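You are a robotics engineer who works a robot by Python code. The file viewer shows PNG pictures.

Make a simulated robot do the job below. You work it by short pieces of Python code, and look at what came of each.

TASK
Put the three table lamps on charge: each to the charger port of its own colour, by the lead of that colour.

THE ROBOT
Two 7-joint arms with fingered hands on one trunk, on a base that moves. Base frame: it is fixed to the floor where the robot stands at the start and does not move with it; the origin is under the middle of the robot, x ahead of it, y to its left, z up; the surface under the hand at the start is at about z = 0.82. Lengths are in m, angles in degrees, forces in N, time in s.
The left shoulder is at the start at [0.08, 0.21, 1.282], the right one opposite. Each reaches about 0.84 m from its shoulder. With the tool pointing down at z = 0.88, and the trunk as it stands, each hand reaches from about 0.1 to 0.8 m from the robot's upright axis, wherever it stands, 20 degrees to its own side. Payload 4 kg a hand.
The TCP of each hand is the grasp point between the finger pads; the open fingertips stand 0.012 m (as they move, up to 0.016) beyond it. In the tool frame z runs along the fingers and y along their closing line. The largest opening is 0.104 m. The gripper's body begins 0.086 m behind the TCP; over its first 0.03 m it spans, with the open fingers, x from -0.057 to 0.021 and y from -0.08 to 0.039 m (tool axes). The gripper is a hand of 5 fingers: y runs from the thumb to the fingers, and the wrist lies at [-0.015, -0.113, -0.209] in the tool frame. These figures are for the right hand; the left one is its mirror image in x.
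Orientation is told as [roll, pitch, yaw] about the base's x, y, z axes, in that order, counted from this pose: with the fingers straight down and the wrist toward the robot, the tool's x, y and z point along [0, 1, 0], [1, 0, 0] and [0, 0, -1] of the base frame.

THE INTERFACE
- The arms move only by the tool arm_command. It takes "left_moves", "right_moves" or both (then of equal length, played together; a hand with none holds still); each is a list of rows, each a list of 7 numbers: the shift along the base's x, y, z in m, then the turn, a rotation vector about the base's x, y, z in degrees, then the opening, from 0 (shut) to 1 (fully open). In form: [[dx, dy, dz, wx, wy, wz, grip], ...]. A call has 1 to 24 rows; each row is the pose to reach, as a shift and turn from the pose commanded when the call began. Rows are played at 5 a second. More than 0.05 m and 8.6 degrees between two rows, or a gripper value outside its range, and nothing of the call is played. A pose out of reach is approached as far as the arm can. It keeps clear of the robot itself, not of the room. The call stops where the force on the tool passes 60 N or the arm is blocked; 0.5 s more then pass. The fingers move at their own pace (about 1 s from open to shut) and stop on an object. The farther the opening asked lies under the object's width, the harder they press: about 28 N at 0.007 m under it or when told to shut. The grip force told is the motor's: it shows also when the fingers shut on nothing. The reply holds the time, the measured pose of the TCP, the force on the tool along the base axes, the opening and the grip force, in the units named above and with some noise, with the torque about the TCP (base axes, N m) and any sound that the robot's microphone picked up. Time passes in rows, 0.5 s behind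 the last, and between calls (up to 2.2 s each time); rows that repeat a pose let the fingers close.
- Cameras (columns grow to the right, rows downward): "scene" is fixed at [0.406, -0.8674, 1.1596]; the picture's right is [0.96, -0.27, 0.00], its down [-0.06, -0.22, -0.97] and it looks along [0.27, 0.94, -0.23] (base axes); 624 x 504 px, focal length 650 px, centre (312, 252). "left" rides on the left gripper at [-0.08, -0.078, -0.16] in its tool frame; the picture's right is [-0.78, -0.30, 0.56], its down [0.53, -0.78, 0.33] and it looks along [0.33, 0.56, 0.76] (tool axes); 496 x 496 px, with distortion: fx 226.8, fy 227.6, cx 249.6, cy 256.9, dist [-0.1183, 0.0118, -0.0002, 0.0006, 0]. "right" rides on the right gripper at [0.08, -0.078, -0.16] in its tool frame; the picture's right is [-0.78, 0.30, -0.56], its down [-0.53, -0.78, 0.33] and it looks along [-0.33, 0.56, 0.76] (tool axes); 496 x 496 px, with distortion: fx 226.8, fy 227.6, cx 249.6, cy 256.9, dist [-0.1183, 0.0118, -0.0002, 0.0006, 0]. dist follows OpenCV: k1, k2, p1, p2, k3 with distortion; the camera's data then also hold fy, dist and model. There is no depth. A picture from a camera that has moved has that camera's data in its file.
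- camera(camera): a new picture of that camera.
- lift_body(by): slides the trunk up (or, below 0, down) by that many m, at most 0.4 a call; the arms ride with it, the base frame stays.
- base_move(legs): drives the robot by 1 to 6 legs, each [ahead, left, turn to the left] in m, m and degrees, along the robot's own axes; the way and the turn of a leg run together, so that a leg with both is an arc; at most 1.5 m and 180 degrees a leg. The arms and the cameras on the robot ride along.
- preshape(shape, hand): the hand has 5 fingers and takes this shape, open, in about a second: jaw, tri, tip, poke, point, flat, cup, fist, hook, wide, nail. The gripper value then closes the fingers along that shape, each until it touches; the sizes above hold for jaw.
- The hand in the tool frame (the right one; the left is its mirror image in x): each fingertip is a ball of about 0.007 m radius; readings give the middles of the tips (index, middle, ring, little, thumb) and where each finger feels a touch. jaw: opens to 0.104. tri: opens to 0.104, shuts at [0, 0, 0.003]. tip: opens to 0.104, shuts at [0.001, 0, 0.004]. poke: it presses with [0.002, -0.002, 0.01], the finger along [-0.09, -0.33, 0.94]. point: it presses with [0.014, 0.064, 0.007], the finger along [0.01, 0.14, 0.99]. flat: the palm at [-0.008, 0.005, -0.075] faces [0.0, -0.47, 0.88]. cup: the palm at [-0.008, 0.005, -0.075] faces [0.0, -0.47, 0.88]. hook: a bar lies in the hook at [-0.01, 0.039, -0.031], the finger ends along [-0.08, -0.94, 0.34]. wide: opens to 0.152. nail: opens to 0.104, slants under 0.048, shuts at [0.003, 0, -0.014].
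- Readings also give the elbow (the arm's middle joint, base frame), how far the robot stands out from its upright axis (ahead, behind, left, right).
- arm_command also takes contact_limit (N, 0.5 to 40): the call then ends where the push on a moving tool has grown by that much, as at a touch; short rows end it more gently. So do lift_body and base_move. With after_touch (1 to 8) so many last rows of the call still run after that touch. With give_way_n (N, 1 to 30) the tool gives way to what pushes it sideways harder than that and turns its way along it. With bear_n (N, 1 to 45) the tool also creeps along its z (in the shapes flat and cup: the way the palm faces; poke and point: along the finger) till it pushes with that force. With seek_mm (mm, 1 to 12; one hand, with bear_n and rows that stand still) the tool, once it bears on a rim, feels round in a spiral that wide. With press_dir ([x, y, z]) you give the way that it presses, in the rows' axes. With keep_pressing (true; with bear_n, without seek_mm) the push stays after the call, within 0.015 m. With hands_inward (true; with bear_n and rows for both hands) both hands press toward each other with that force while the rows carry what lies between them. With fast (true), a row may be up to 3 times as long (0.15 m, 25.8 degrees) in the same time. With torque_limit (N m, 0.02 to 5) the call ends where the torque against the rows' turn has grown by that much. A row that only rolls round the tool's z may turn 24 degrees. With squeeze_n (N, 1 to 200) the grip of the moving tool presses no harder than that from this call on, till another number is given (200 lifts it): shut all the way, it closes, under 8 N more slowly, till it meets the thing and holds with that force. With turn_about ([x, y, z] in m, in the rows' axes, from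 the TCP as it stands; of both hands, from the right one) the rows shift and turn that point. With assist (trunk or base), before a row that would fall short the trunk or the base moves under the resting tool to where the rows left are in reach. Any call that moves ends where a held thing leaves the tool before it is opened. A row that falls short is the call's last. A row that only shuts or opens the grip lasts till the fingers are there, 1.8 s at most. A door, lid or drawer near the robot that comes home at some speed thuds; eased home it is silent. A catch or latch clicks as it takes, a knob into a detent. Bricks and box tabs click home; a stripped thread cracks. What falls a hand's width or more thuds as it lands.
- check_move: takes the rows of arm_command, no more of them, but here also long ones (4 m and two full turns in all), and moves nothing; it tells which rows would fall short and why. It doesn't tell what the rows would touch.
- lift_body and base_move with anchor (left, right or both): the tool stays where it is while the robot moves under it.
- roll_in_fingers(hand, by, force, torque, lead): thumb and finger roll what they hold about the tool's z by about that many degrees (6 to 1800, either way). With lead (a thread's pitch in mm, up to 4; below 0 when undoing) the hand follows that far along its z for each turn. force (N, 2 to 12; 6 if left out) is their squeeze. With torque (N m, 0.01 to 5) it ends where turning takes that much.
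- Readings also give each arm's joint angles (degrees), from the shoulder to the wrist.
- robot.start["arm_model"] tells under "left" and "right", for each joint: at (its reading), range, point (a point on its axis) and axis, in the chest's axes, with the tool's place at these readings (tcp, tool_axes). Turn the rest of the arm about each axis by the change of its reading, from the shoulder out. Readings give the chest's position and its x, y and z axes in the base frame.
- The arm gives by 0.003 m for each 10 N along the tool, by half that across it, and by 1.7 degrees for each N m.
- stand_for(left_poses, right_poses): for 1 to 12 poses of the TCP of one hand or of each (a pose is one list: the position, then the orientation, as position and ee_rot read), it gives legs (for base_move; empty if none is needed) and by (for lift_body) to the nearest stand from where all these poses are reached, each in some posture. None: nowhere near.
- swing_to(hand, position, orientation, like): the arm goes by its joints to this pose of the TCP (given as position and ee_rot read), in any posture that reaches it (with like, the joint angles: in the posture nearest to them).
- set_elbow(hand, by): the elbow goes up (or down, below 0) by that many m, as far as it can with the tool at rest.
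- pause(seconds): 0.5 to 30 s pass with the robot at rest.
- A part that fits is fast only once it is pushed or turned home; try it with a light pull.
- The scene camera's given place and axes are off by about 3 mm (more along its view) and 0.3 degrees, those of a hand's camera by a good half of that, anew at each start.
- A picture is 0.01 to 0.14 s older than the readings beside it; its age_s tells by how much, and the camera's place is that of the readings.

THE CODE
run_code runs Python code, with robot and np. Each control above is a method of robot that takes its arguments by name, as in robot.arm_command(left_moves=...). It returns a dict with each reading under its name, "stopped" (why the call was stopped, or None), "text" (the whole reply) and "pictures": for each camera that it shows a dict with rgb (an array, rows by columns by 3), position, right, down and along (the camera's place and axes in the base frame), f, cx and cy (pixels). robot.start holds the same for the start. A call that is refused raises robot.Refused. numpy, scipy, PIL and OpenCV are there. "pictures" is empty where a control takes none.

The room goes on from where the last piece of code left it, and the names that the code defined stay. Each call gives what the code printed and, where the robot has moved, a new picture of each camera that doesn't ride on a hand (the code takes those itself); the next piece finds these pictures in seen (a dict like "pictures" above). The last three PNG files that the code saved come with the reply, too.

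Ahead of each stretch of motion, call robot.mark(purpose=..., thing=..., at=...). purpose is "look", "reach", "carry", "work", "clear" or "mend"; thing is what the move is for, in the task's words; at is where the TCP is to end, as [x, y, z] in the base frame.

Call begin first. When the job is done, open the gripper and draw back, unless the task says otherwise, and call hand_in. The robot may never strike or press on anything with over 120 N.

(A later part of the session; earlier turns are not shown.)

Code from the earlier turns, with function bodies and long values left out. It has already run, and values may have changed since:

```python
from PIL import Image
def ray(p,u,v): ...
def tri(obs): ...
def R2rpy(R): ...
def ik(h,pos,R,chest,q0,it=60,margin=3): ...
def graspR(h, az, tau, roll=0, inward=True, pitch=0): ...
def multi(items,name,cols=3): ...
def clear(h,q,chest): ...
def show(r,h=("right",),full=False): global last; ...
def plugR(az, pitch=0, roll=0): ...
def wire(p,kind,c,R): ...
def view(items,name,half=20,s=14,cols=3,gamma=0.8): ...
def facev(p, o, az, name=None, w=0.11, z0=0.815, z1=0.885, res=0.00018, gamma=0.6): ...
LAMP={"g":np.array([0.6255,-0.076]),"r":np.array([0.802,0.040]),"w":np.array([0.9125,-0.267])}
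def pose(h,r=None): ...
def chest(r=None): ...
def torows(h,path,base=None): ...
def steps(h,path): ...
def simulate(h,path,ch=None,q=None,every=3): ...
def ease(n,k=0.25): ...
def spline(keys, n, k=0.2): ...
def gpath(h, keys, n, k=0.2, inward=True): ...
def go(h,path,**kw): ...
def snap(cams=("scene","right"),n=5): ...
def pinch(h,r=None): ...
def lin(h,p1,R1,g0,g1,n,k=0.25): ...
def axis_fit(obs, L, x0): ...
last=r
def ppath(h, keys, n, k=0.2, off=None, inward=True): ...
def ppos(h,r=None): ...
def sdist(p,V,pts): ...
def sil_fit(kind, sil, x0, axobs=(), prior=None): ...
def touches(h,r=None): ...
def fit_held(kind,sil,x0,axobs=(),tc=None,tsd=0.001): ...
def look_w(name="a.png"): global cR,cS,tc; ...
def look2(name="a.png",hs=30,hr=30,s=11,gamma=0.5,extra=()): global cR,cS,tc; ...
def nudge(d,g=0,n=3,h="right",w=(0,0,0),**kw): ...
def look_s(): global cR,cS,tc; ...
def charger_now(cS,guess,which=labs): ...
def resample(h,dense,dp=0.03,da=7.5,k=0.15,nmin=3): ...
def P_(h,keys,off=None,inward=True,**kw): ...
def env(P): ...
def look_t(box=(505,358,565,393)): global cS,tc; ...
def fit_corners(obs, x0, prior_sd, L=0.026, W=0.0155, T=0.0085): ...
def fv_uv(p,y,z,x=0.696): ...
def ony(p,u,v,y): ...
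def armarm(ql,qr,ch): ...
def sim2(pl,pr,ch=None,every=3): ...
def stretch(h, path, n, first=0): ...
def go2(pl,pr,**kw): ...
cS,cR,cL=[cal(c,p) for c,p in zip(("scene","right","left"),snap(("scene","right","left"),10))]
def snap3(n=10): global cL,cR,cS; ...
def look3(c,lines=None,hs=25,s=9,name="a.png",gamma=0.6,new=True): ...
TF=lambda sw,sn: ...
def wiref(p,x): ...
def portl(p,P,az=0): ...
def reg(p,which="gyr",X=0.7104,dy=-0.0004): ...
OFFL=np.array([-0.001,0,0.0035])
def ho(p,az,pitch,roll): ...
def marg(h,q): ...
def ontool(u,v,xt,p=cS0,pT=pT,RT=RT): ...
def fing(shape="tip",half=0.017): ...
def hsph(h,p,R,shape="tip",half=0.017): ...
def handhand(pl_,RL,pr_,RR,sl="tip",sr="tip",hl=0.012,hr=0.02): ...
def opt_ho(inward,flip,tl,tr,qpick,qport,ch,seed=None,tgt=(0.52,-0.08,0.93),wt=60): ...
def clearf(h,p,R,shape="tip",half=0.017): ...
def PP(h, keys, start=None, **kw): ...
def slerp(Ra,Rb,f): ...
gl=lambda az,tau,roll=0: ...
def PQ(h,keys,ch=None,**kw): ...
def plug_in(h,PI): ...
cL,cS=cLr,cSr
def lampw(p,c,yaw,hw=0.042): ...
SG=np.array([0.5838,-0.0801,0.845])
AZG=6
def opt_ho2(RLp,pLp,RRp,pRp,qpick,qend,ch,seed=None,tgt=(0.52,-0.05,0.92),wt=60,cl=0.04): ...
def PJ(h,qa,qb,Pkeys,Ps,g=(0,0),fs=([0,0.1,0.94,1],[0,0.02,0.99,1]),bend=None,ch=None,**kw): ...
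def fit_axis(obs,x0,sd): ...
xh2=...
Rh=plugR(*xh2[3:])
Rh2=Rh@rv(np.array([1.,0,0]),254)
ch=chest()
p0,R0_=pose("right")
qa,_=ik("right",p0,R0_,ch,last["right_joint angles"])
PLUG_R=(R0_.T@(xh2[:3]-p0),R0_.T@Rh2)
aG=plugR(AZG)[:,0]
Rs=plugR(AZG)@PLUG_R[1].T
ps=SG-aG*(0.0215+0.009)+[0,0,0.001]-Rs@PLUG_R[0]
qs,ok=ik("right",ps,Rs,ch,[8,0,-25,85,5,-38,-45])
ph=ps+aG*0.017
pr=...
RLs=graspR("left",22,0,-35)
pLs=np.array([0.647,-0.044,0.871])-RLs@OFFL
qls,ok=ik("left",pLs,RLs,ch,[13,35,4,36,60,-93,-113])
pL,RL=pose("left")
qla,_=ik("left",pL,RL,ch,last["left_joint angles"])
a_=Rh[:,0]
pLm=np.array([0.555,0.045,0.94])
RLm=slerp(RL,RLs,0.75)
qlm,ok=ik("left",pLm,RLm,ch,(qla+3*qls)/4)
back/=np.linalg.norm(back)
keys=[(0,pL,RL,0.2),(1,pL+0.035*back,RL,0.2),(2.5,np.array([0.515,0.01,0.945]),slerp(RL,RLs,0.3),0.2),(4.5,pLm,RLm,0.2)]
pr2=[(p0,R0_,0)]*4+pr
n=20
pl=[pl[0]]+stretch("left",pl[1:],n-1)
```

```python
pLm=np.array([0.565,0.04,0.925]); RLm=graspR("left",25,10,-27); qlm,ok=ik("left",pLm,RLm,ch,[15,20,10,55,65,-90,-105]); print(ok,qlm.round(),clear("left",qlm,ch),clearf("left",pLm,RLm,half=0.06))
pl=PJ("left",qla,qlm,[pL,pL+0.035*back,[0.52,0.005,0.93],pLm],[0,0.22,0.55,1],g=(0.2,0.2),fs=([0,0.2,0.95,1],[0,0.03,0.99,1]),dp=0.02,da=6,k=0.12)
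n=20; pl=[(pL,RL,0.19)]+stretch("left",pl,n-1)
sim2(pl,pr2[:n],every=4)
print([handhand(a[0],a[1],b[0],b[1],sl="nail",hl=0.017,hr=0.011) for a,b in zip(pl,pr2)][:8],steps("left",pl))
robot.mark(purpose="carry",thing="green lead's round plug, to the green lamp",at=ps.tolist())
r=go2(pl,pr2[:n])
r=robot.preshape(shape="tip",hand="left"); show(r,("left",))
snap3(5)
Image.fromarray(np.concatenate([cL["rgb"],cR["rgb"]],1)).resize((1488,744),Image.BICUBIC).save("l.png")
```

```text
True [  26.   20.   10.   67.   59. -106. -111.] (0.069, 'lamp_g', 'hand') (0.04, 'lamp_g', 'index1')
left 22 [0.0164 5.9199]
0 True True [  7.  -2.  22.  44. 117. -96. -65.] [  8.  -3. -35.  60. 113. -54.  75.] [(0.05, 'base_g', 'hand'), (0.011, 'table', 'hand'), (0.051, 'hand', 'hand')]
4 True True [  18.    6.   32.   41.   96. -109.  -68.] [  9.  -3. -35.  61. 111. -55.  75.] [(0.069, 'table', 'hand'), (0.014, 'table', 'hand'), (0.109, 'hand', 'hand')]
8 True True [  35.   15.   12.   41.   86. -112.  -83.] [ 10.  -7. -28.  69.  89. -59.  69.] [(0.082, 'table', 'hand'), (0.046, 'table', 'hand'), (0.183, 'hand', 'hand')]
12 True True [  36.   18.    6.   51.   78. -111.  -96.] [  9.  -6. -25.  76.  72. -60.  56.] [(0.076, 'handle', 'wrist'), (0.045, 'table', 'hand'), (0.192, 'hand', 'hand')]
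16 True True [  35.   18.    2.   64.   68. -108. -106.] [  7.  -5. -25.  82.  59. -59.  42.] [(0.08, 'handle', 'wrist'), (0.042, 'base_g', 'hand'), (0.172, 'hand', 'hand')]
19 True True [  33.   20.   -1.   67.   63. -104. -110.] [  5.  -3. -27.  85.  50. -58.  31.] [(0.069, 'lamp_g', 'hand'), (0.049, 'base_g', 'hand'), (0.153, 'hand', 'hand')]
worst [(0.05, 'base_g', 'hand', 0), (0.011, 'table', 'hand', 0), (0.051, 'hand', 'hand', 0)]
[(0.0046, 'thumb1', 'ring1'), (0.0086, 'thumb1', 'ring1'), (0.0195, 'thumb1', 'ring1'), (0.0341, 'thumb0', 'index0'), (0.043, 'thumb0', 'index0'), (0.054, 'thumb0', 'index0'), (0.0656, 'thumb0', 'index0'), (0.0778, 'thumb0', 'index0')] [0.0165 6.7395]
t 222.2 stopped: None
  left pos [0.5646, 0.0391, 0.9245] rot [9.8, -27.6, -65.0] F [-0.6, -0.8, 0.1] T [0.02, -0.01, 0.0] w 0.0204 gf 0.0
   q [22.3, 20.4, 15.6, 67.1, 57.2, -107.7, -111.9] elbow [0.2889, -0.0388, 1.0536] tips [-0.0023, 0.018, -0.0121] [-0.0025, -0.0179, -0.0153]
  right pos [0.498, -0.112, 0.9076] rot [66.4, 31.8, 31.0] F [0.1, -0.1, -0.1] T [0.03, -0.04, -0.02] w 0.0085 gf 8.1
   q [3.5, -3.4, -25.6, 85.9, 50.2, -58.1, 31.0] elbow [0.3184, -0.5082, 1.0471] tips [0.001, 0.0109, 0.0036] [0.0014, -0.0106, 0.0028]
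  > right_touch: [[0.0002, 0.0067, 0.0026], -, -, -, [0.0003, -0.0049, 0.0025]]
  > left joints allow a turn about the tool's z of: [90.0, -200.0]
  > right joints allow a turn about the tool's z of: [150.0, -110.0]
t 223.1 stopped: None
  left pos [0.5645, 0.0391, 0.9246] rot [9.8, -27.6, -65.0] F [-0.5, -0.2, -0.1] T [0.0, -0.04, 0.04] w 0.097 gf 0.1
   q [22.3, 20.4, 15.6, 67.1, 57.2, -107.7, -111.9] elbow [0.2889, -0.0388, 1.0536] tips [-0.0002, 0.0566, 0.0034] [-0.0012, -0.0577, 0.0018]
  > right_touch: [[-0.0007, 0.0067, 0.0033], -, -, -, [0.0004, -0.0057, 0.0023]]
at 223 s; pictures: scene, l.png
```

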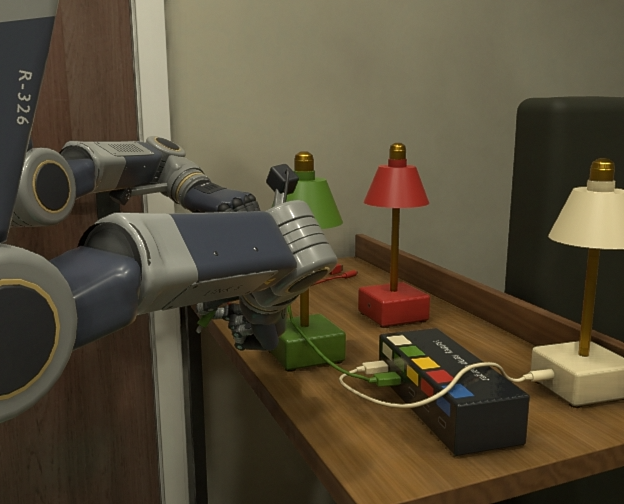

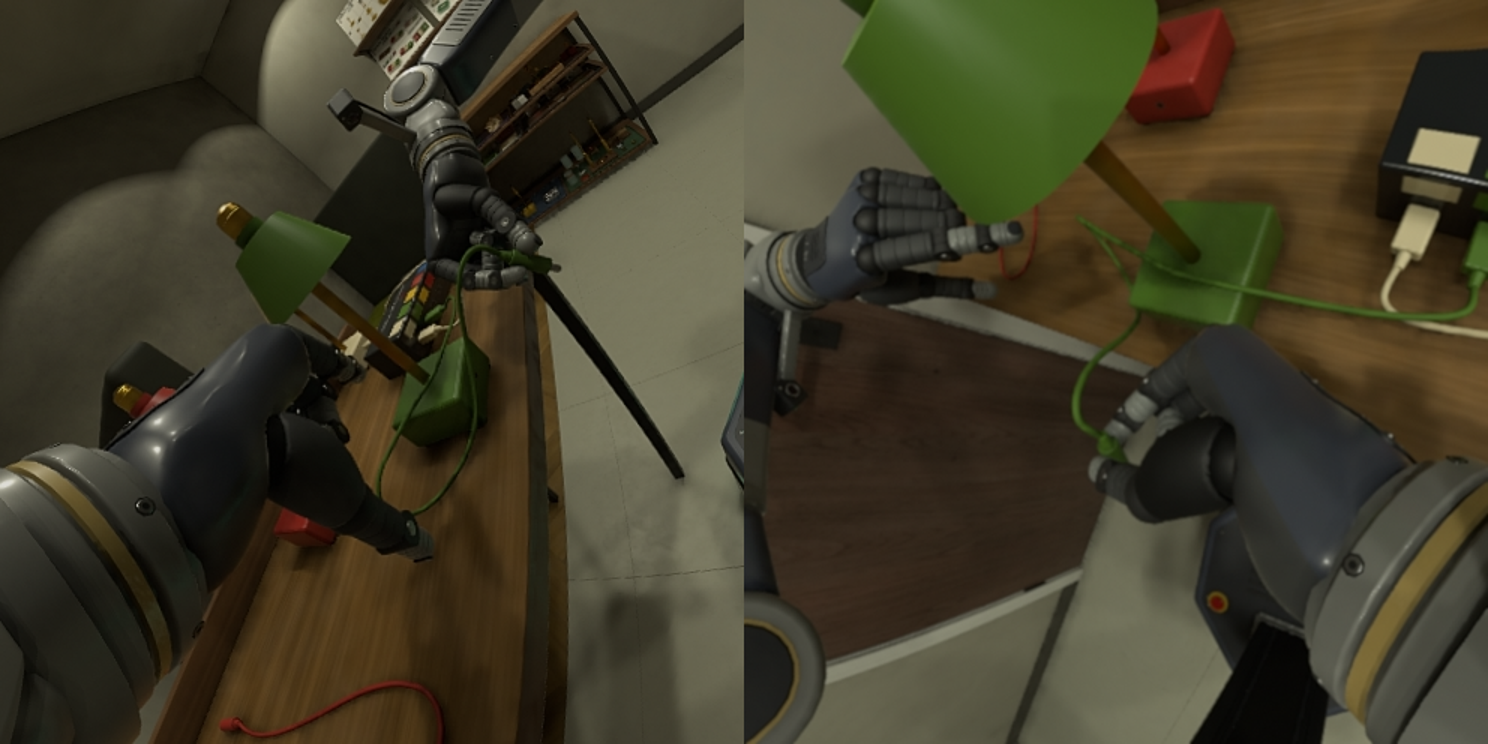

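```python
pL,RL=pose("left"); RLs=graspR("left",22,0,-34); pLs=np.array([0.648,-0.046,0.871])-RLs@OFFL
rest=pr2[n:]; m=len(rest); print(m)
keys=[(0,pL,RL,0.8),(1,np.array([0.60,0.02,0.925]),slerp(RL,RLs,0.4),0.2),(2,np.array([0.641,-0.025,0.905]),slerp(RL,RLs,0.9),0),(3,pLs+[0,0,0.010],RLs,0)]
pl=stretch("left",PP("left",keys,dp=0.008,da=4,k=0.2),m)
sim2(pl,rest,every=5); print(min(clearf("left",p,R,half=0.007+0.052*g) for p,R,g in pl[:-4]),min(handhand(a[0],a[1],b[0],b[1],hl=0.01,hr=0.011) for a,b in zip(pl,rest)))
r=go2(pl,rest)
xr=plug_in("right",PLUG_R); print(xr)
look3(xr[:3]+[0.012,0,0],lines=lambda p:lampw(p,LAMP["g"],6)[-1:],hs=30,s=9)
Image.fromarray(np.concatenate([cL["rgb"],cR["rgb"]],1)).resize((1488,744),Image.BICUBIC).save("l.png")
```

```text
21
left rows 22 max step [0.0077 0.9469]
0 True True [  22.   21.   16.   66.   57. -107. -112.] [  3.  -3. -26.  87.  47. -57.  27.] [(0.068, 'lamp_g', 'hand'), (0.047, 'base_g', 'hand'), (0.147, 'hand', 'hand')]
5 True True [  20.   26.   14.   59.   58. -106. -111.] [ -1.  -1. -30.  91.  33. -55.   8.] [(0.046, 'lamp_g', 'hand'), (0.046, 'lamp_g', 'hand'), (0.115, 'hand', 'hand')]
10 True True [  16.   30.   13.   50.   58. -103. -110.] [ -6.  -1. -34.  95.  16. -52. -10.] [(0.019, 'lamp_g', 'hand'), (0.041, 'lamp_g', 'hand'), (0.091, 'upper', 'hand')]
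15 True True [  13.   33.   13.   40.   59.  -99. -112.] [-12.  -3. -39.  93.  -6. -45. -25.] [(0.017, 'lamp_g', 'hand'), (0.056, 'lamp_g', 'hand'), (0.1, 'hand', 'hand')]
20 True True [  12.   35.   12.   34.   59.  -96. -115.] [-14.   5. -41.  80. -12. -37. -27.] [(0.02, 'lamp_g', 'hand'), (0.051, 'base_g', 'hand'), (0.067, 'hand', 'hand')]
worst [(0.013, 'lamp_g', 'hand', 13), (0.041, 'lamp_g', 'hand', 10), (0.067, 'hand', 'hand', 20)]
(0.009, 'lamp_g', 'mid0') (0.0755, 'index2', 'lit1')
t 228.0 stopped: None
  left pos [0.6486, -0.0417, 0.8854] rot [0.5, -34.0, -68.2] F [-0.1, 0.2, 0.9] T [0.01, 0.0, 0.02] w 0.0001 gf 5.7
   q [11.8, 34.0, 12.2, 35.8, 59.4, -96.8, -115.1] elbow [0.3556, -0.018, 1.0864] tips [-0.0022, 0.0037, 0.0037] [-0.0006, -0.007, 0.0037]
  right pos [0.545, -0.0838, 0.8497] rot [-32.8, 0.1, 96.2] F [0.2, 0.2, 0.1] T [0.02, 0.04, -0.02] w 0.0084 gf 7.9
   q [-15.2, 4.8, -39.5, 80.8, -11.4, -38.3, -27.4] elbow [0.3652, -0.4966, 1.0428] tips [0.001, 0.0109, 0.0036] [0.0014, -0.0106, 0.0028]
  > right_touch: [[0.0001, 0.0061, 0.0035], -, -, -, [0.0, -0.0056, 0.0022]]
  > left joints allow a turn about the tool's z of: [40.0, -270.0]
  > right joints allow a turn about the tool's z of: [140.0, -120.0]
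[ 0.5527 -0.0833  0.8474  6.271  -0.4597 -0.2178]
at 228 s; pictures: scene, a.png, l.png
```

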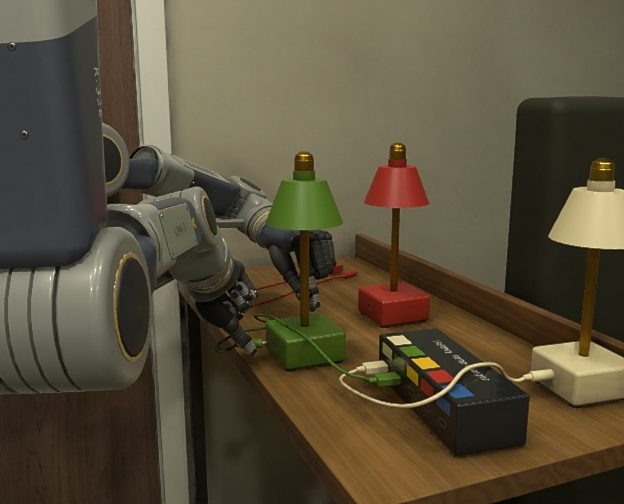

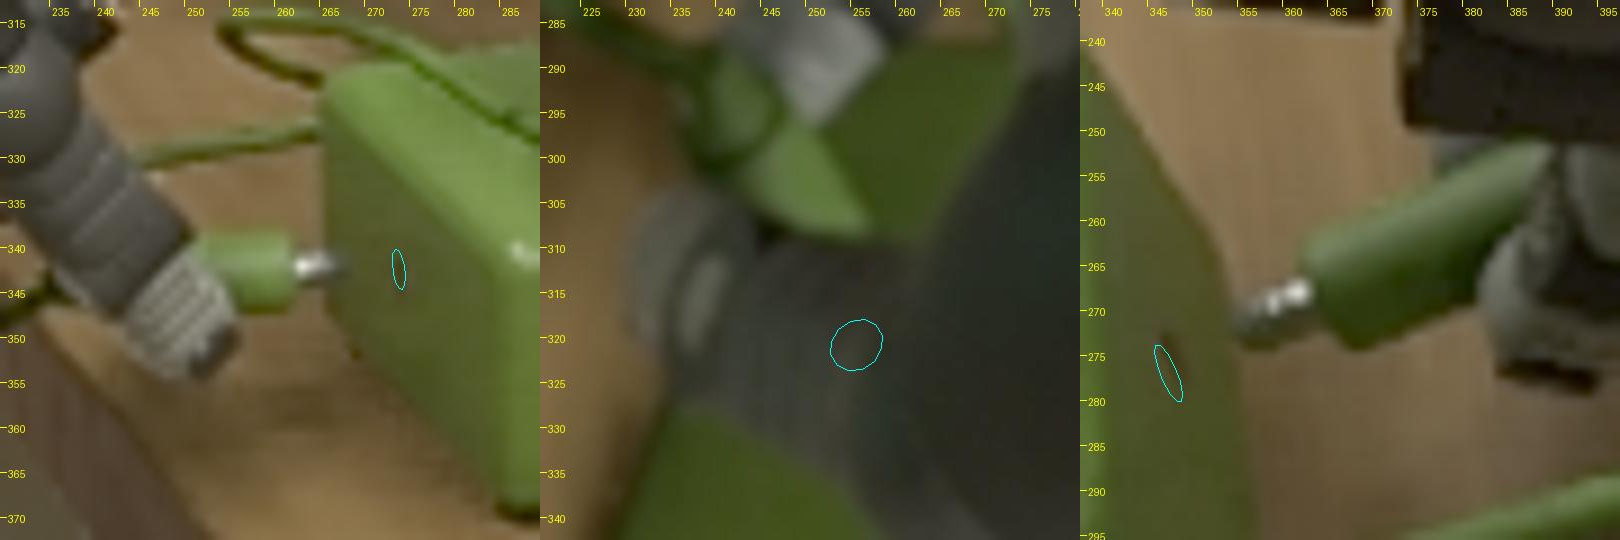

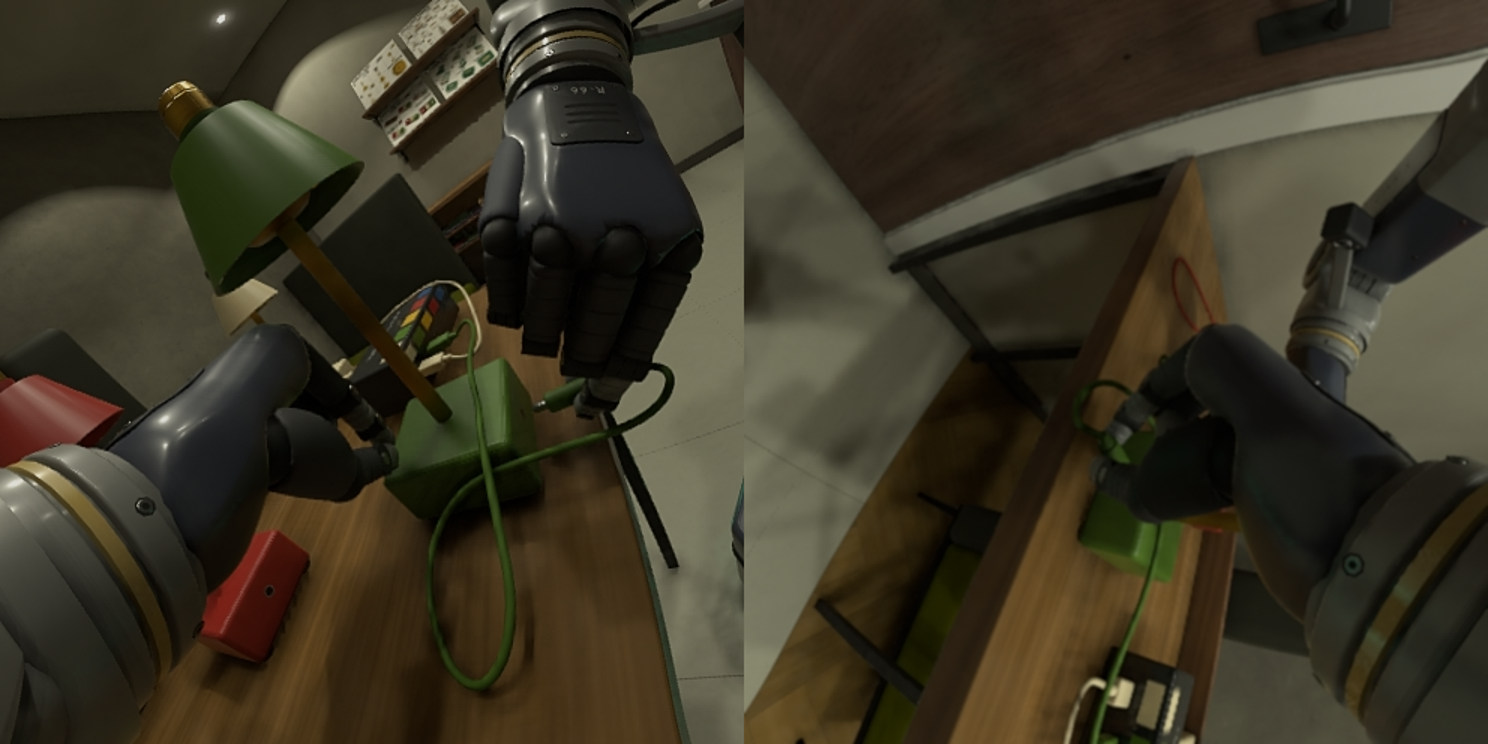

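```python
robot.mark(purpose="work",thing="green lamp, held down for plugging",at=[0.648,-0.045,0.874])
rows=[[-0.001,-0.002,-0.005,0,0,0,0],[-0.002,-0.004,-0.009,0,0,0,0]]+[[-0.002,-0.004,-0.010,0,0,0,0]]*4
r=robot.arm_command(left_moves=rows,bear_n=15,press_dir=[0,0,-1],keep_pressing=True); show(r,("left","right"))
snap3(14)
look3(xr[:3]+[0.018,0,0],hs=24,s=12,new=False,gamma=0.55)
```

```text
t 229.6 stopped: None
  left pos [0.6465, -0.0404, 0.8757] rot [0.7, -33.7, -68.2] F [-5.1, 7.6, 14.6] T [0.05, 0.1, -0.02] w 0.0001 gf 6.0
   q [12.1, 34.5, 12.0, 33.3, 59.1, -95.6, -116.9] elbow [0.3587, -0.017, 1.0847] tips [-0.0014, 0.0067, 0.0058] [0.0001, -0.0028, 0.0014]
  right pos [0.5447, -0.0839, 0.8488] rot [-32.8, 0.2, 96.2] F [-0.1, -0.5, -0.3] T [-0.01, 0.04, -0.01] w 0.0084 gf 8.1
   q [-15.2, 4.9, -39.5, 80.6, -11.3, -38.1, -27.5] elbow [0.3669, -0.493, 1.0437] tips [0.001, 0.0109, 0.0036] [0.0014, -0.0106, 0.0028]
  > left_touch: [-, -, -, -, [-0.0012, -0.0029, 0.0073]]
  > right_touch: [[0.0005, 0.0057, 0.0035], -, -, -, [0.0003, -0.0044, 0.002]]
  > left joints allow a turn about the tool's z of: [30.0, -270.0]
at 230 s; pictures: scene, a.png
```

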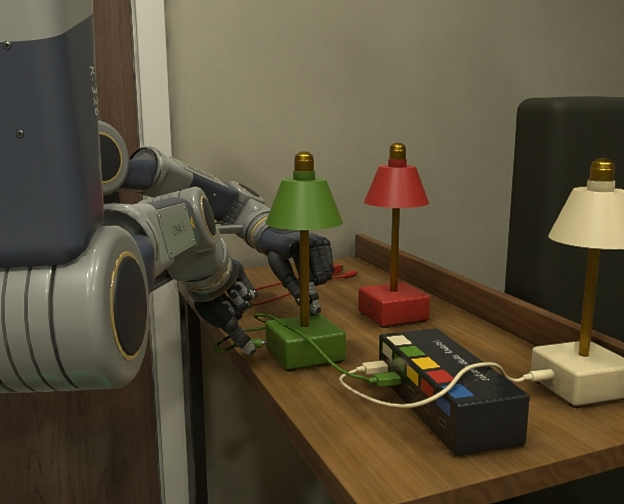

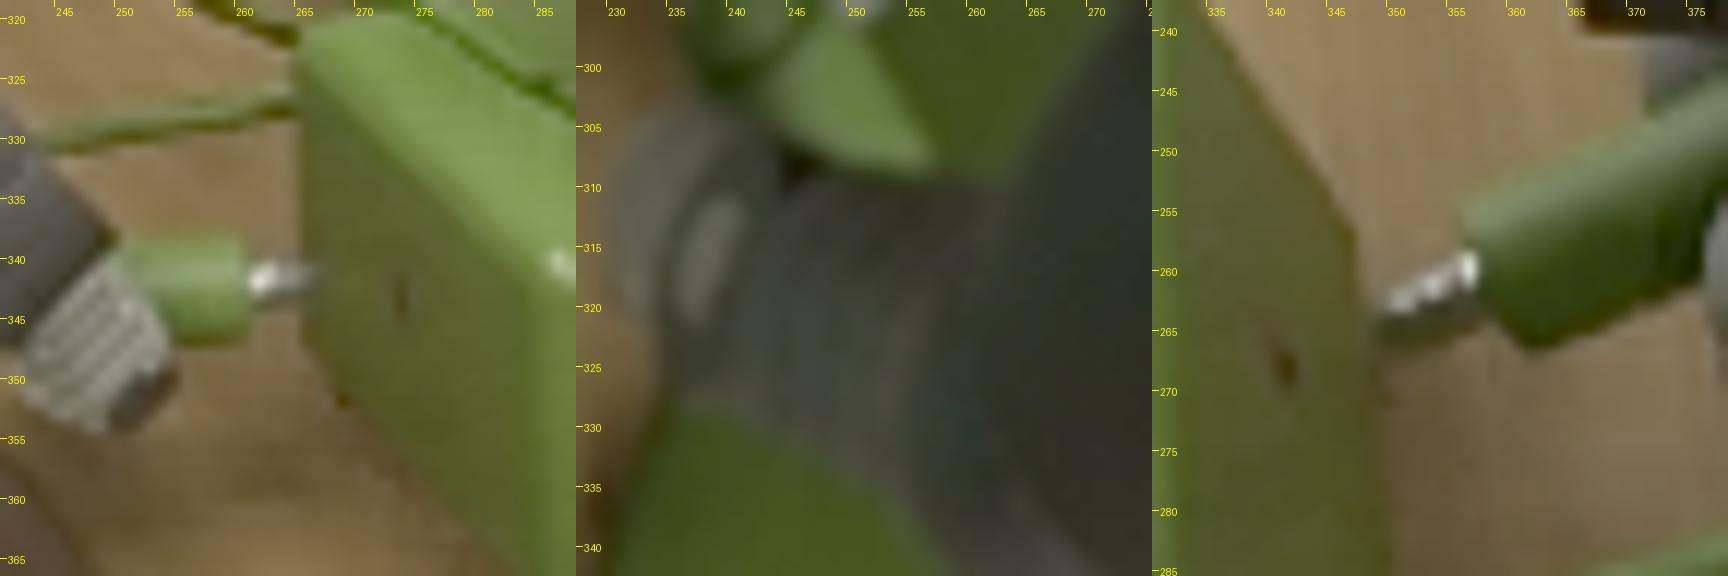

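```python
rows=[[-0.002,0.003,0,0,0,0,0]]+[[-0.0035,0.005,0,0,0,0,0]]*3
r=robot.arm_command(left_moves=rows,bear_n=16,press_dir=[0,0,-1],keep_pressing=True); show(r,("left",))
snap3(14)
look3(xr[:3]+[0.018,0,0],hs=24,s=12,new=False,gamma=0.55)
```

```text
t 230.5 stopped: None
  left pos [0.6447, -0.041, 0.8741] rot [0.7, -34.0, -68.2] F [0.7, -0.6, 12.8] T [-0.06, 0.0, -0.01] w 0.0001 gf 5.8
   q [12.8, 34.5, 12.0, 32.6, 59.0, -96.0, -117.8] elbow [0.3536, -0.0164, 1.0864] tips [-0.0011, 0.0082, 0.0054] [0.0007, 0.0003, 0.0007]
  > left_touch: [-, -, -, -, [-0.0017, -0.0001, 0.0069]]
  > right_touch: [[0.0003, 0.0054, 0.0029], -, -, -, [-0.0005, -0.0044, 0.0017]]
  > left joints allow a turn about the tool's z of: [30.0, -270.0]
at 231 s; pictures: scene, a.png
```

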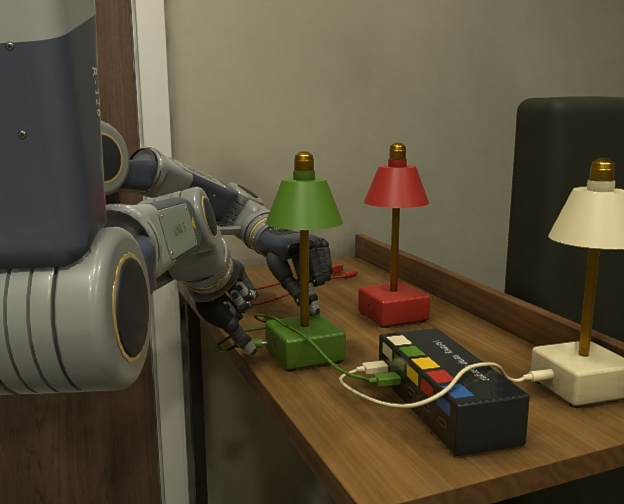

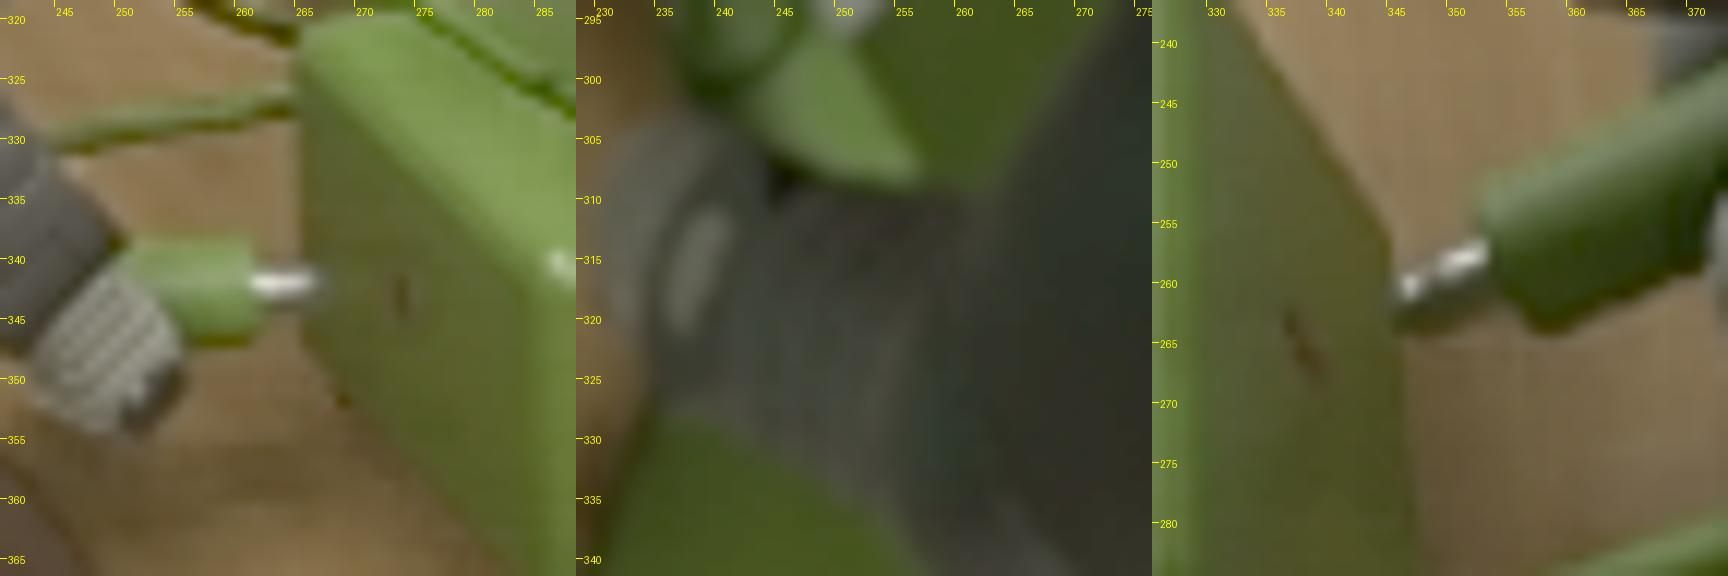

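```python
def pin_cam(p,X,u,v):
    o,d=ray(p,u,v); t=(X-o)@d; q=dict(p); q["position"]=p["position"]+(X-(o+t*d)); print("shift",((X-(o+t*d))*1000).round(1)); return q
print(tri([(cS,274,343),(cL,337.8,265.2)]))
cSp=pin_cam(cS,SG,274,343); cLp=pin_cam(cL,SG,337.8,265.2)
x=fit_axis([(cSp,0.0215,267.5,342.3),(cSp,0.0135,261.5,342.7),(cSp,0.004,254,343.2),(cLp,0.0215,345.5,262),(cLp,0.0135,355.3,258.3),(cLp,0.0,370,251),(cR,-0.0135,241.5,296.5)],xr[:5],[.005,.005,.005,8,8])
RG=plugR(AZG); tipw=x[:3]+plugR(*x[3:])[:,0]*0.0215; print("tip rel socket",((tipw-SG)@RG*1000).round(1))
view([(p,xr[:3]+[0.015,0,0],wire(p,"round",x[:3],plugR(*x[3:]))) for p in (cSp,cR,cLp)],"a.png",half=26,s=11,cols=3,gamma=0.55)
```

```text
(array([ 0.5829, -0.085 ,  0.846 ]), [0.0, 0.0])
shift [-0.2  0.3  0.8]
shift [ 1.9  2.8 -2.6]
fit [ 0.5539 -0.0804  0.8469  5.239  -0.4561] res [-0.1 -0.4  0.1 -0.   0.6  0.4  0.4 -0.1 -0.4 -0.2  0.8  0.4  0.5  0.3
  0.1  0.3 -0.  -0.1  0. ] sd [0.0002 0.0003 0.0003 1.2203 0.9699] tip [ 0.5753 -0.0784  0.8468]
tip rel socket [-8.3  2.6  1.8]
at 231 s; pictures: a.png
```

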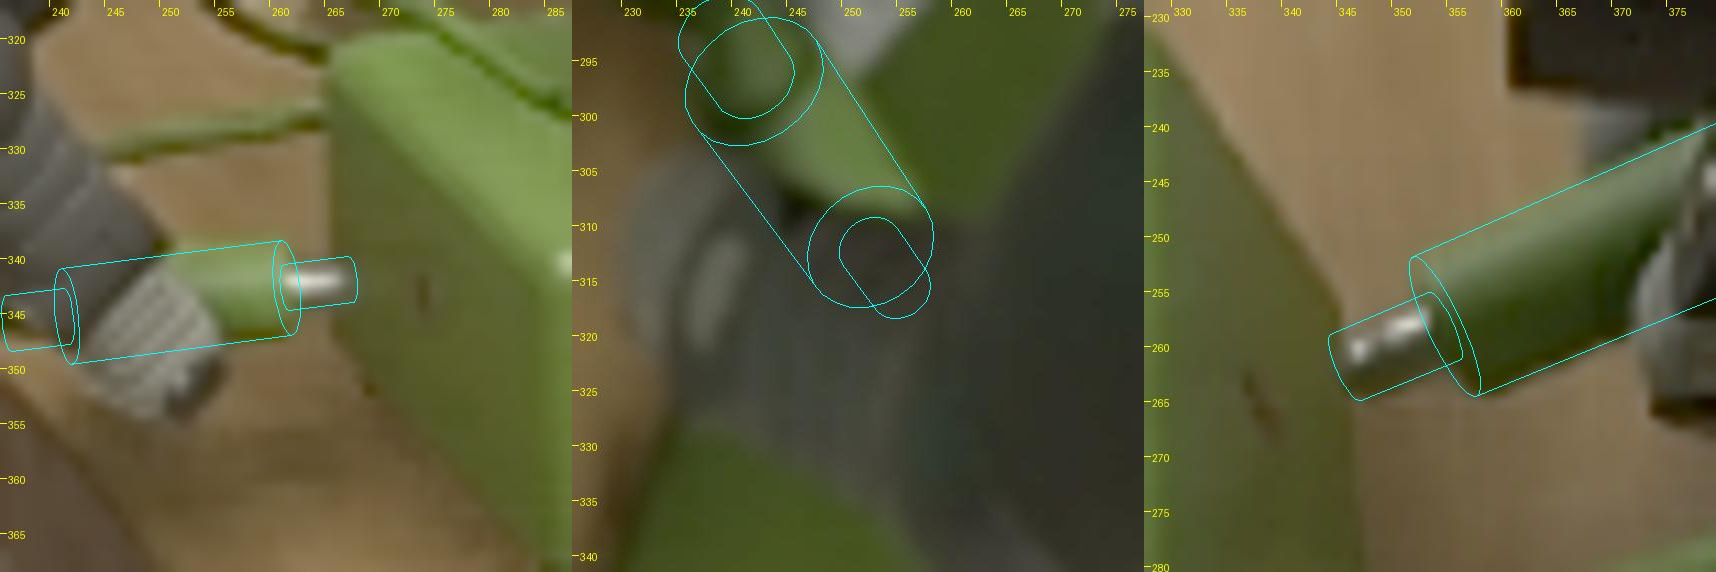

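```python
x=fit_axis([(cSp,0.0215,267.5,342.3),(cSp,0.0135,261.5,342.7),(cSp,0.004,254,343.2),(cLp,0.0215,345.5,262),(cLp,0.0135,355.3,258.3),(cLp,0.0,370,251)],xr[:5],[.005,.005,.005,8,8])
tipw=x[:3]+plugR(*x[3:])[:,0]*0.0215; e=(tipw-SG)@RG*1000; print("tip rel socket",e.round(1))
robot.mark(purpose="work",thing="green lead's round plug into the green lamp",at=[0.562,-0.084,0.847])
d=RG@np.array([6.0,-0.85*e[1],-e[2]])
r=nudge(d,g=0,n=3,contact_limit=2)
snap3(14); look3(SG-aG*0.008,hs=20,s=14,new=False,gamma=0.55)
```

```text
fit [ 0.554  -0.08    0.8477  4.1016 -3.2639] res [-0.1 -0.1  0.1 -0.1  0.6 -0.1  0.5  0.1 -0.5 -0.2  0.4  0.   0.1  0.3
  0.  -0.1 -0.2] sd [0.0002 0.0007 0.0005 2.701  1.827 ] tip [ 0.5754 -0.0785  0.8464]
tip rel socket [-8.2  2.5  1.4]
t 231.6 stopped: None
  right pos [0.5508, -0.0842, 0.8472] rot [-32.8, 0.1, 96.2] F [-0.6, -0.7, -0.1] T [-0.01, 0.01, 0.01] w 0.0084 gf 8.0
   q [-14.6, 5.3, -39.2, 80.0, -10.1, -37.6, -29.0] elbow [0.3664, -0.4949, 1.0417] tips [0.001, 0.0109, 0.0036] [0.0014, -0.0106, 0.0028]
  > left_touch: [-, -, -, -, [-0.0002, 0.0011, 0.0063]]
  > right_touch: [[0.0004, 0.0062, 0.0034], -, -, -, [-0.0002, -0.0048, 0.0021]]
  > right joints allow a turn about the tool's z of: [140.0, -130.0]
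at 232 s; pictures: scene, a.png
```

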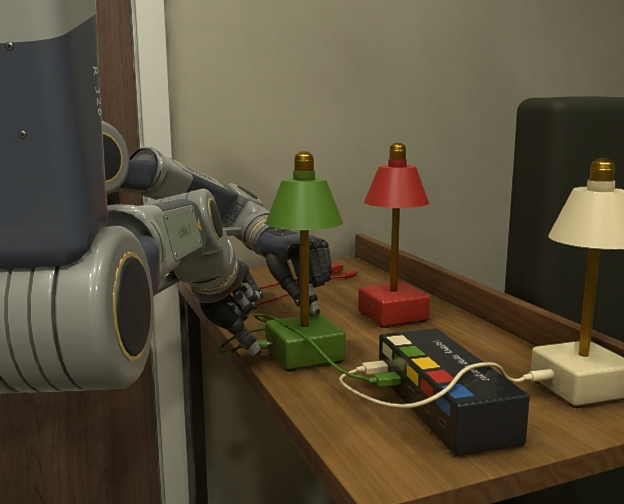

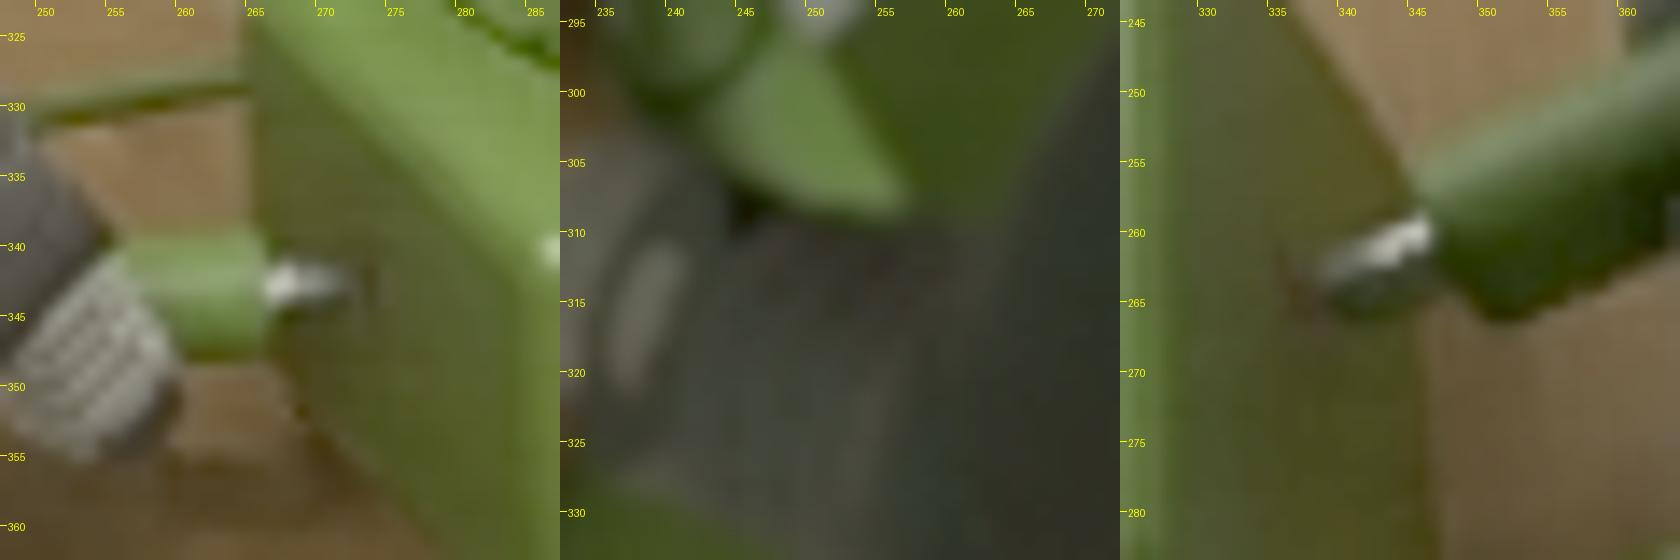

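```python
rows=[[*(RG@np.array([a,-0.9,0.5])/1000),0,0,0,0] for a in (0.5,2.5,4.5,6.5,8.5,10.5)]
r=robot.arm_command(right_moves=rows,contact_limit=3.0); show(r)
snap3(10); look3(SG-aG*0.008,hs=20,s=14,new=False,gamma=0.55)
```

```text
t 233.4 stopped: stopped in row 6 (right hand): the force on the tool changed by as much as was asked; the commanded pose now lies on the row's line, as far along as the tool got
  right pos [0.5562, -0.0861, 0.8477] rot [-32.8, 0.1, 96.2] F [-2.0, -0.1, -0.5] T [-0.01, 0.02, -0.01] w 0.0084 gf 8.1
   q [-14.1, 5.6, -38.9, 79.7, -9.0, -37.3, -30.1] elbow [0.3671, -0.4933, 1.0427] tips [0.001, 0.0109, 0.0036] [0.0014, -0.0106, 0.0028]
  > left_touch: [-, -, -, -, [-0.0009, 0.0009, 0.0065]]
  > right_touch: [[0.0003, 0.0058, 0.0029], -, -, -, [0.0, -0.0046, 0.0028]]
  > right joints allow a turn about the tool's z of: [10.0, -130.0]
  > stopped in row 6 (right hand): the force on the tool changed by as much as was asked; the commanded pose now lies on the row's line, as far along as the tool got
at 233 s; pictures: scene, a.png
```

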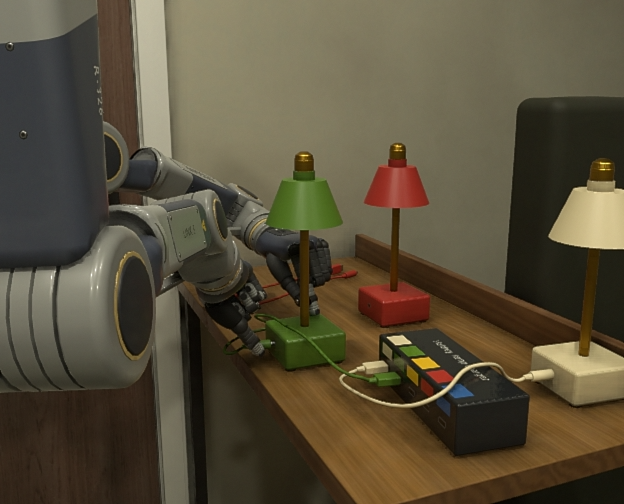

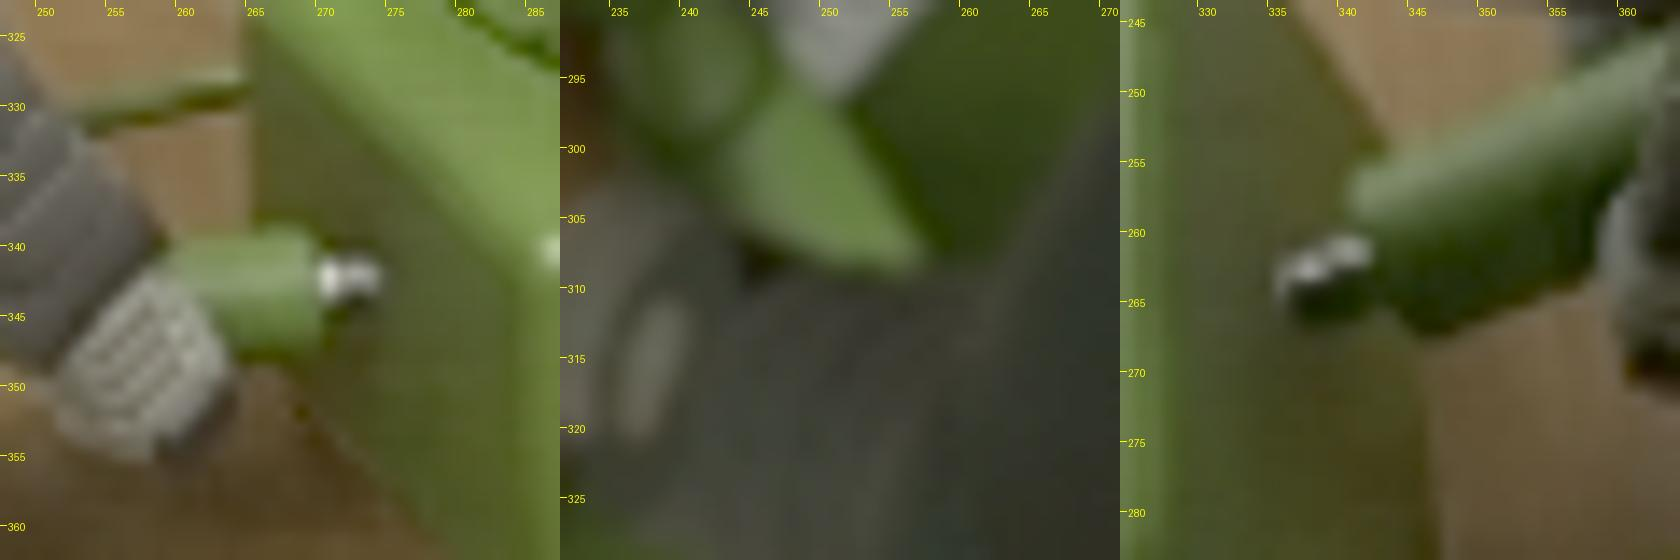

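```python
rows=[[0,0,0,0,0,0,0]]*2+[[0,0,0.0004,0,0,0,0]]*7
r=robot.arm_command(right_moves=rows,bear_n=13,press_dir=aG.tolist(),squeeze_n=16); show(r,("left","right")); print([l for l in r["text"].split("\n") if "mean" in l])
snap3(10); look3(SG-aG*0.008,hs=24,s=12,new=False,gamma=0.55)
```

```text
t 235.3 stopped: None
  left pos [0.6427, -0.0398, 0.8736] rot [0.9, -34.2, -68.4] F [0.8, 0.4, 14.9] T [-0.04, -0.01, 0.0] w 0.0001 gf 5.7
   q [12.9, 34.9, 12.0, 31.5, 59.0, -95.6, -118.5] elbow [0.3558, -0.0128, 1.0851] tips [-0.0011, 0.0082, 0.0054] [0.0016, -0.0001, 0.0001]
  right pos [0.5648, -0.0824, 0.8476] rot [-32.5, 0.0, 96.4] F [-11.6, -0.6, 0.7] T [0.01, -0.02, 0.02] w 0.0061 gf 16.0
   q [-13.4, 7.0, -38.6, 78.5, -5.9, -37.3, -32.6] elbow [0.3741, -0.4898, 1.0448] tips [0.0034, 0.0045, 0.0015] [-0.0006, -0.0045, 0.0007]
  > left_touch: [-, -, -, -, [0.0, 0.0008, 0.0057]]
  > right_touch: [[-0.0019, 0.0134, -0.0171], [-0.0034, 0.0131, -0.0302], -, -, -]
  > right joints allow a turn about the tool's z of: [10.0, -140.0]
['left_mean force: [0.95, 0.86, 15.18]', 'right_mean force: [-9.82, -1.15, 0.1]']
at 235 s; pictures: scene, a.png
```

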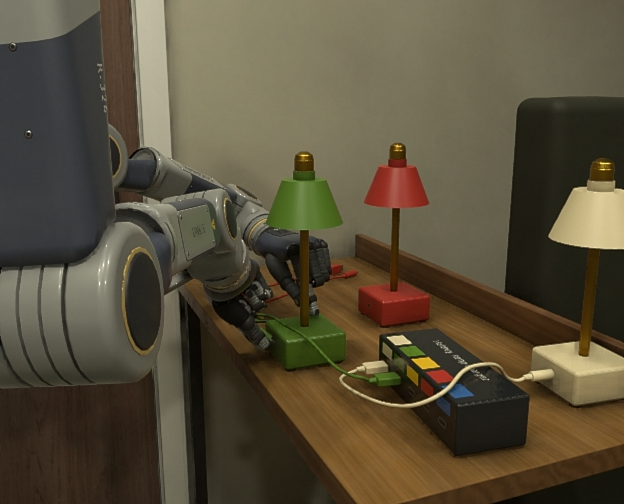

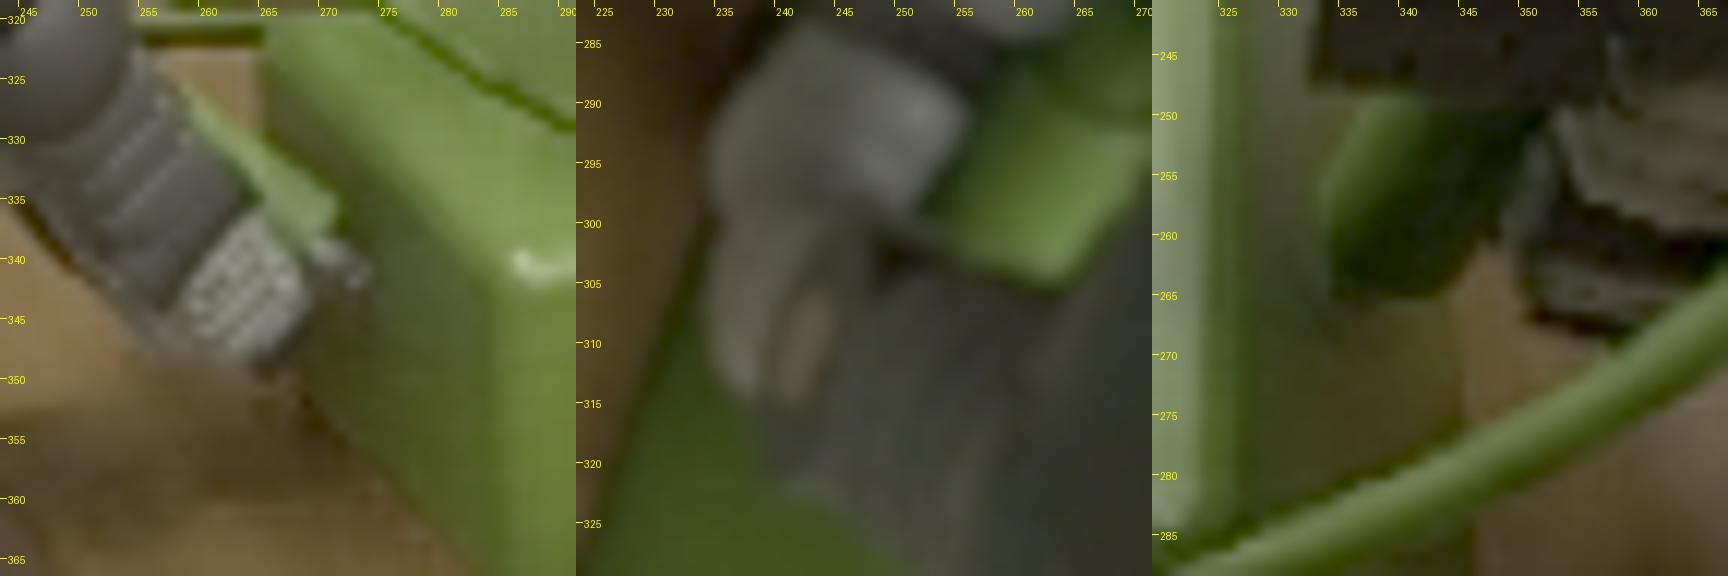

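```python
multi([(cS,(200,270,320,380),7,dict(gamma=0.55,grid=10)),(cL,(290,190,470,370),5,dict(gamma=0.55,grid=10))],"a.png",2)
multi([(cR,(170,200,330,360),6,dict(gamma=0.5,grid=10))],"b.png",1)
Image.fromarray(np.concatenate([cL["rgb"],cR["rgb"]],1)).resize((1488,744),Image.BICUBIC).save("l.png")
```

```text
at 235 s; pictures: a.png, b.png, l.png
```

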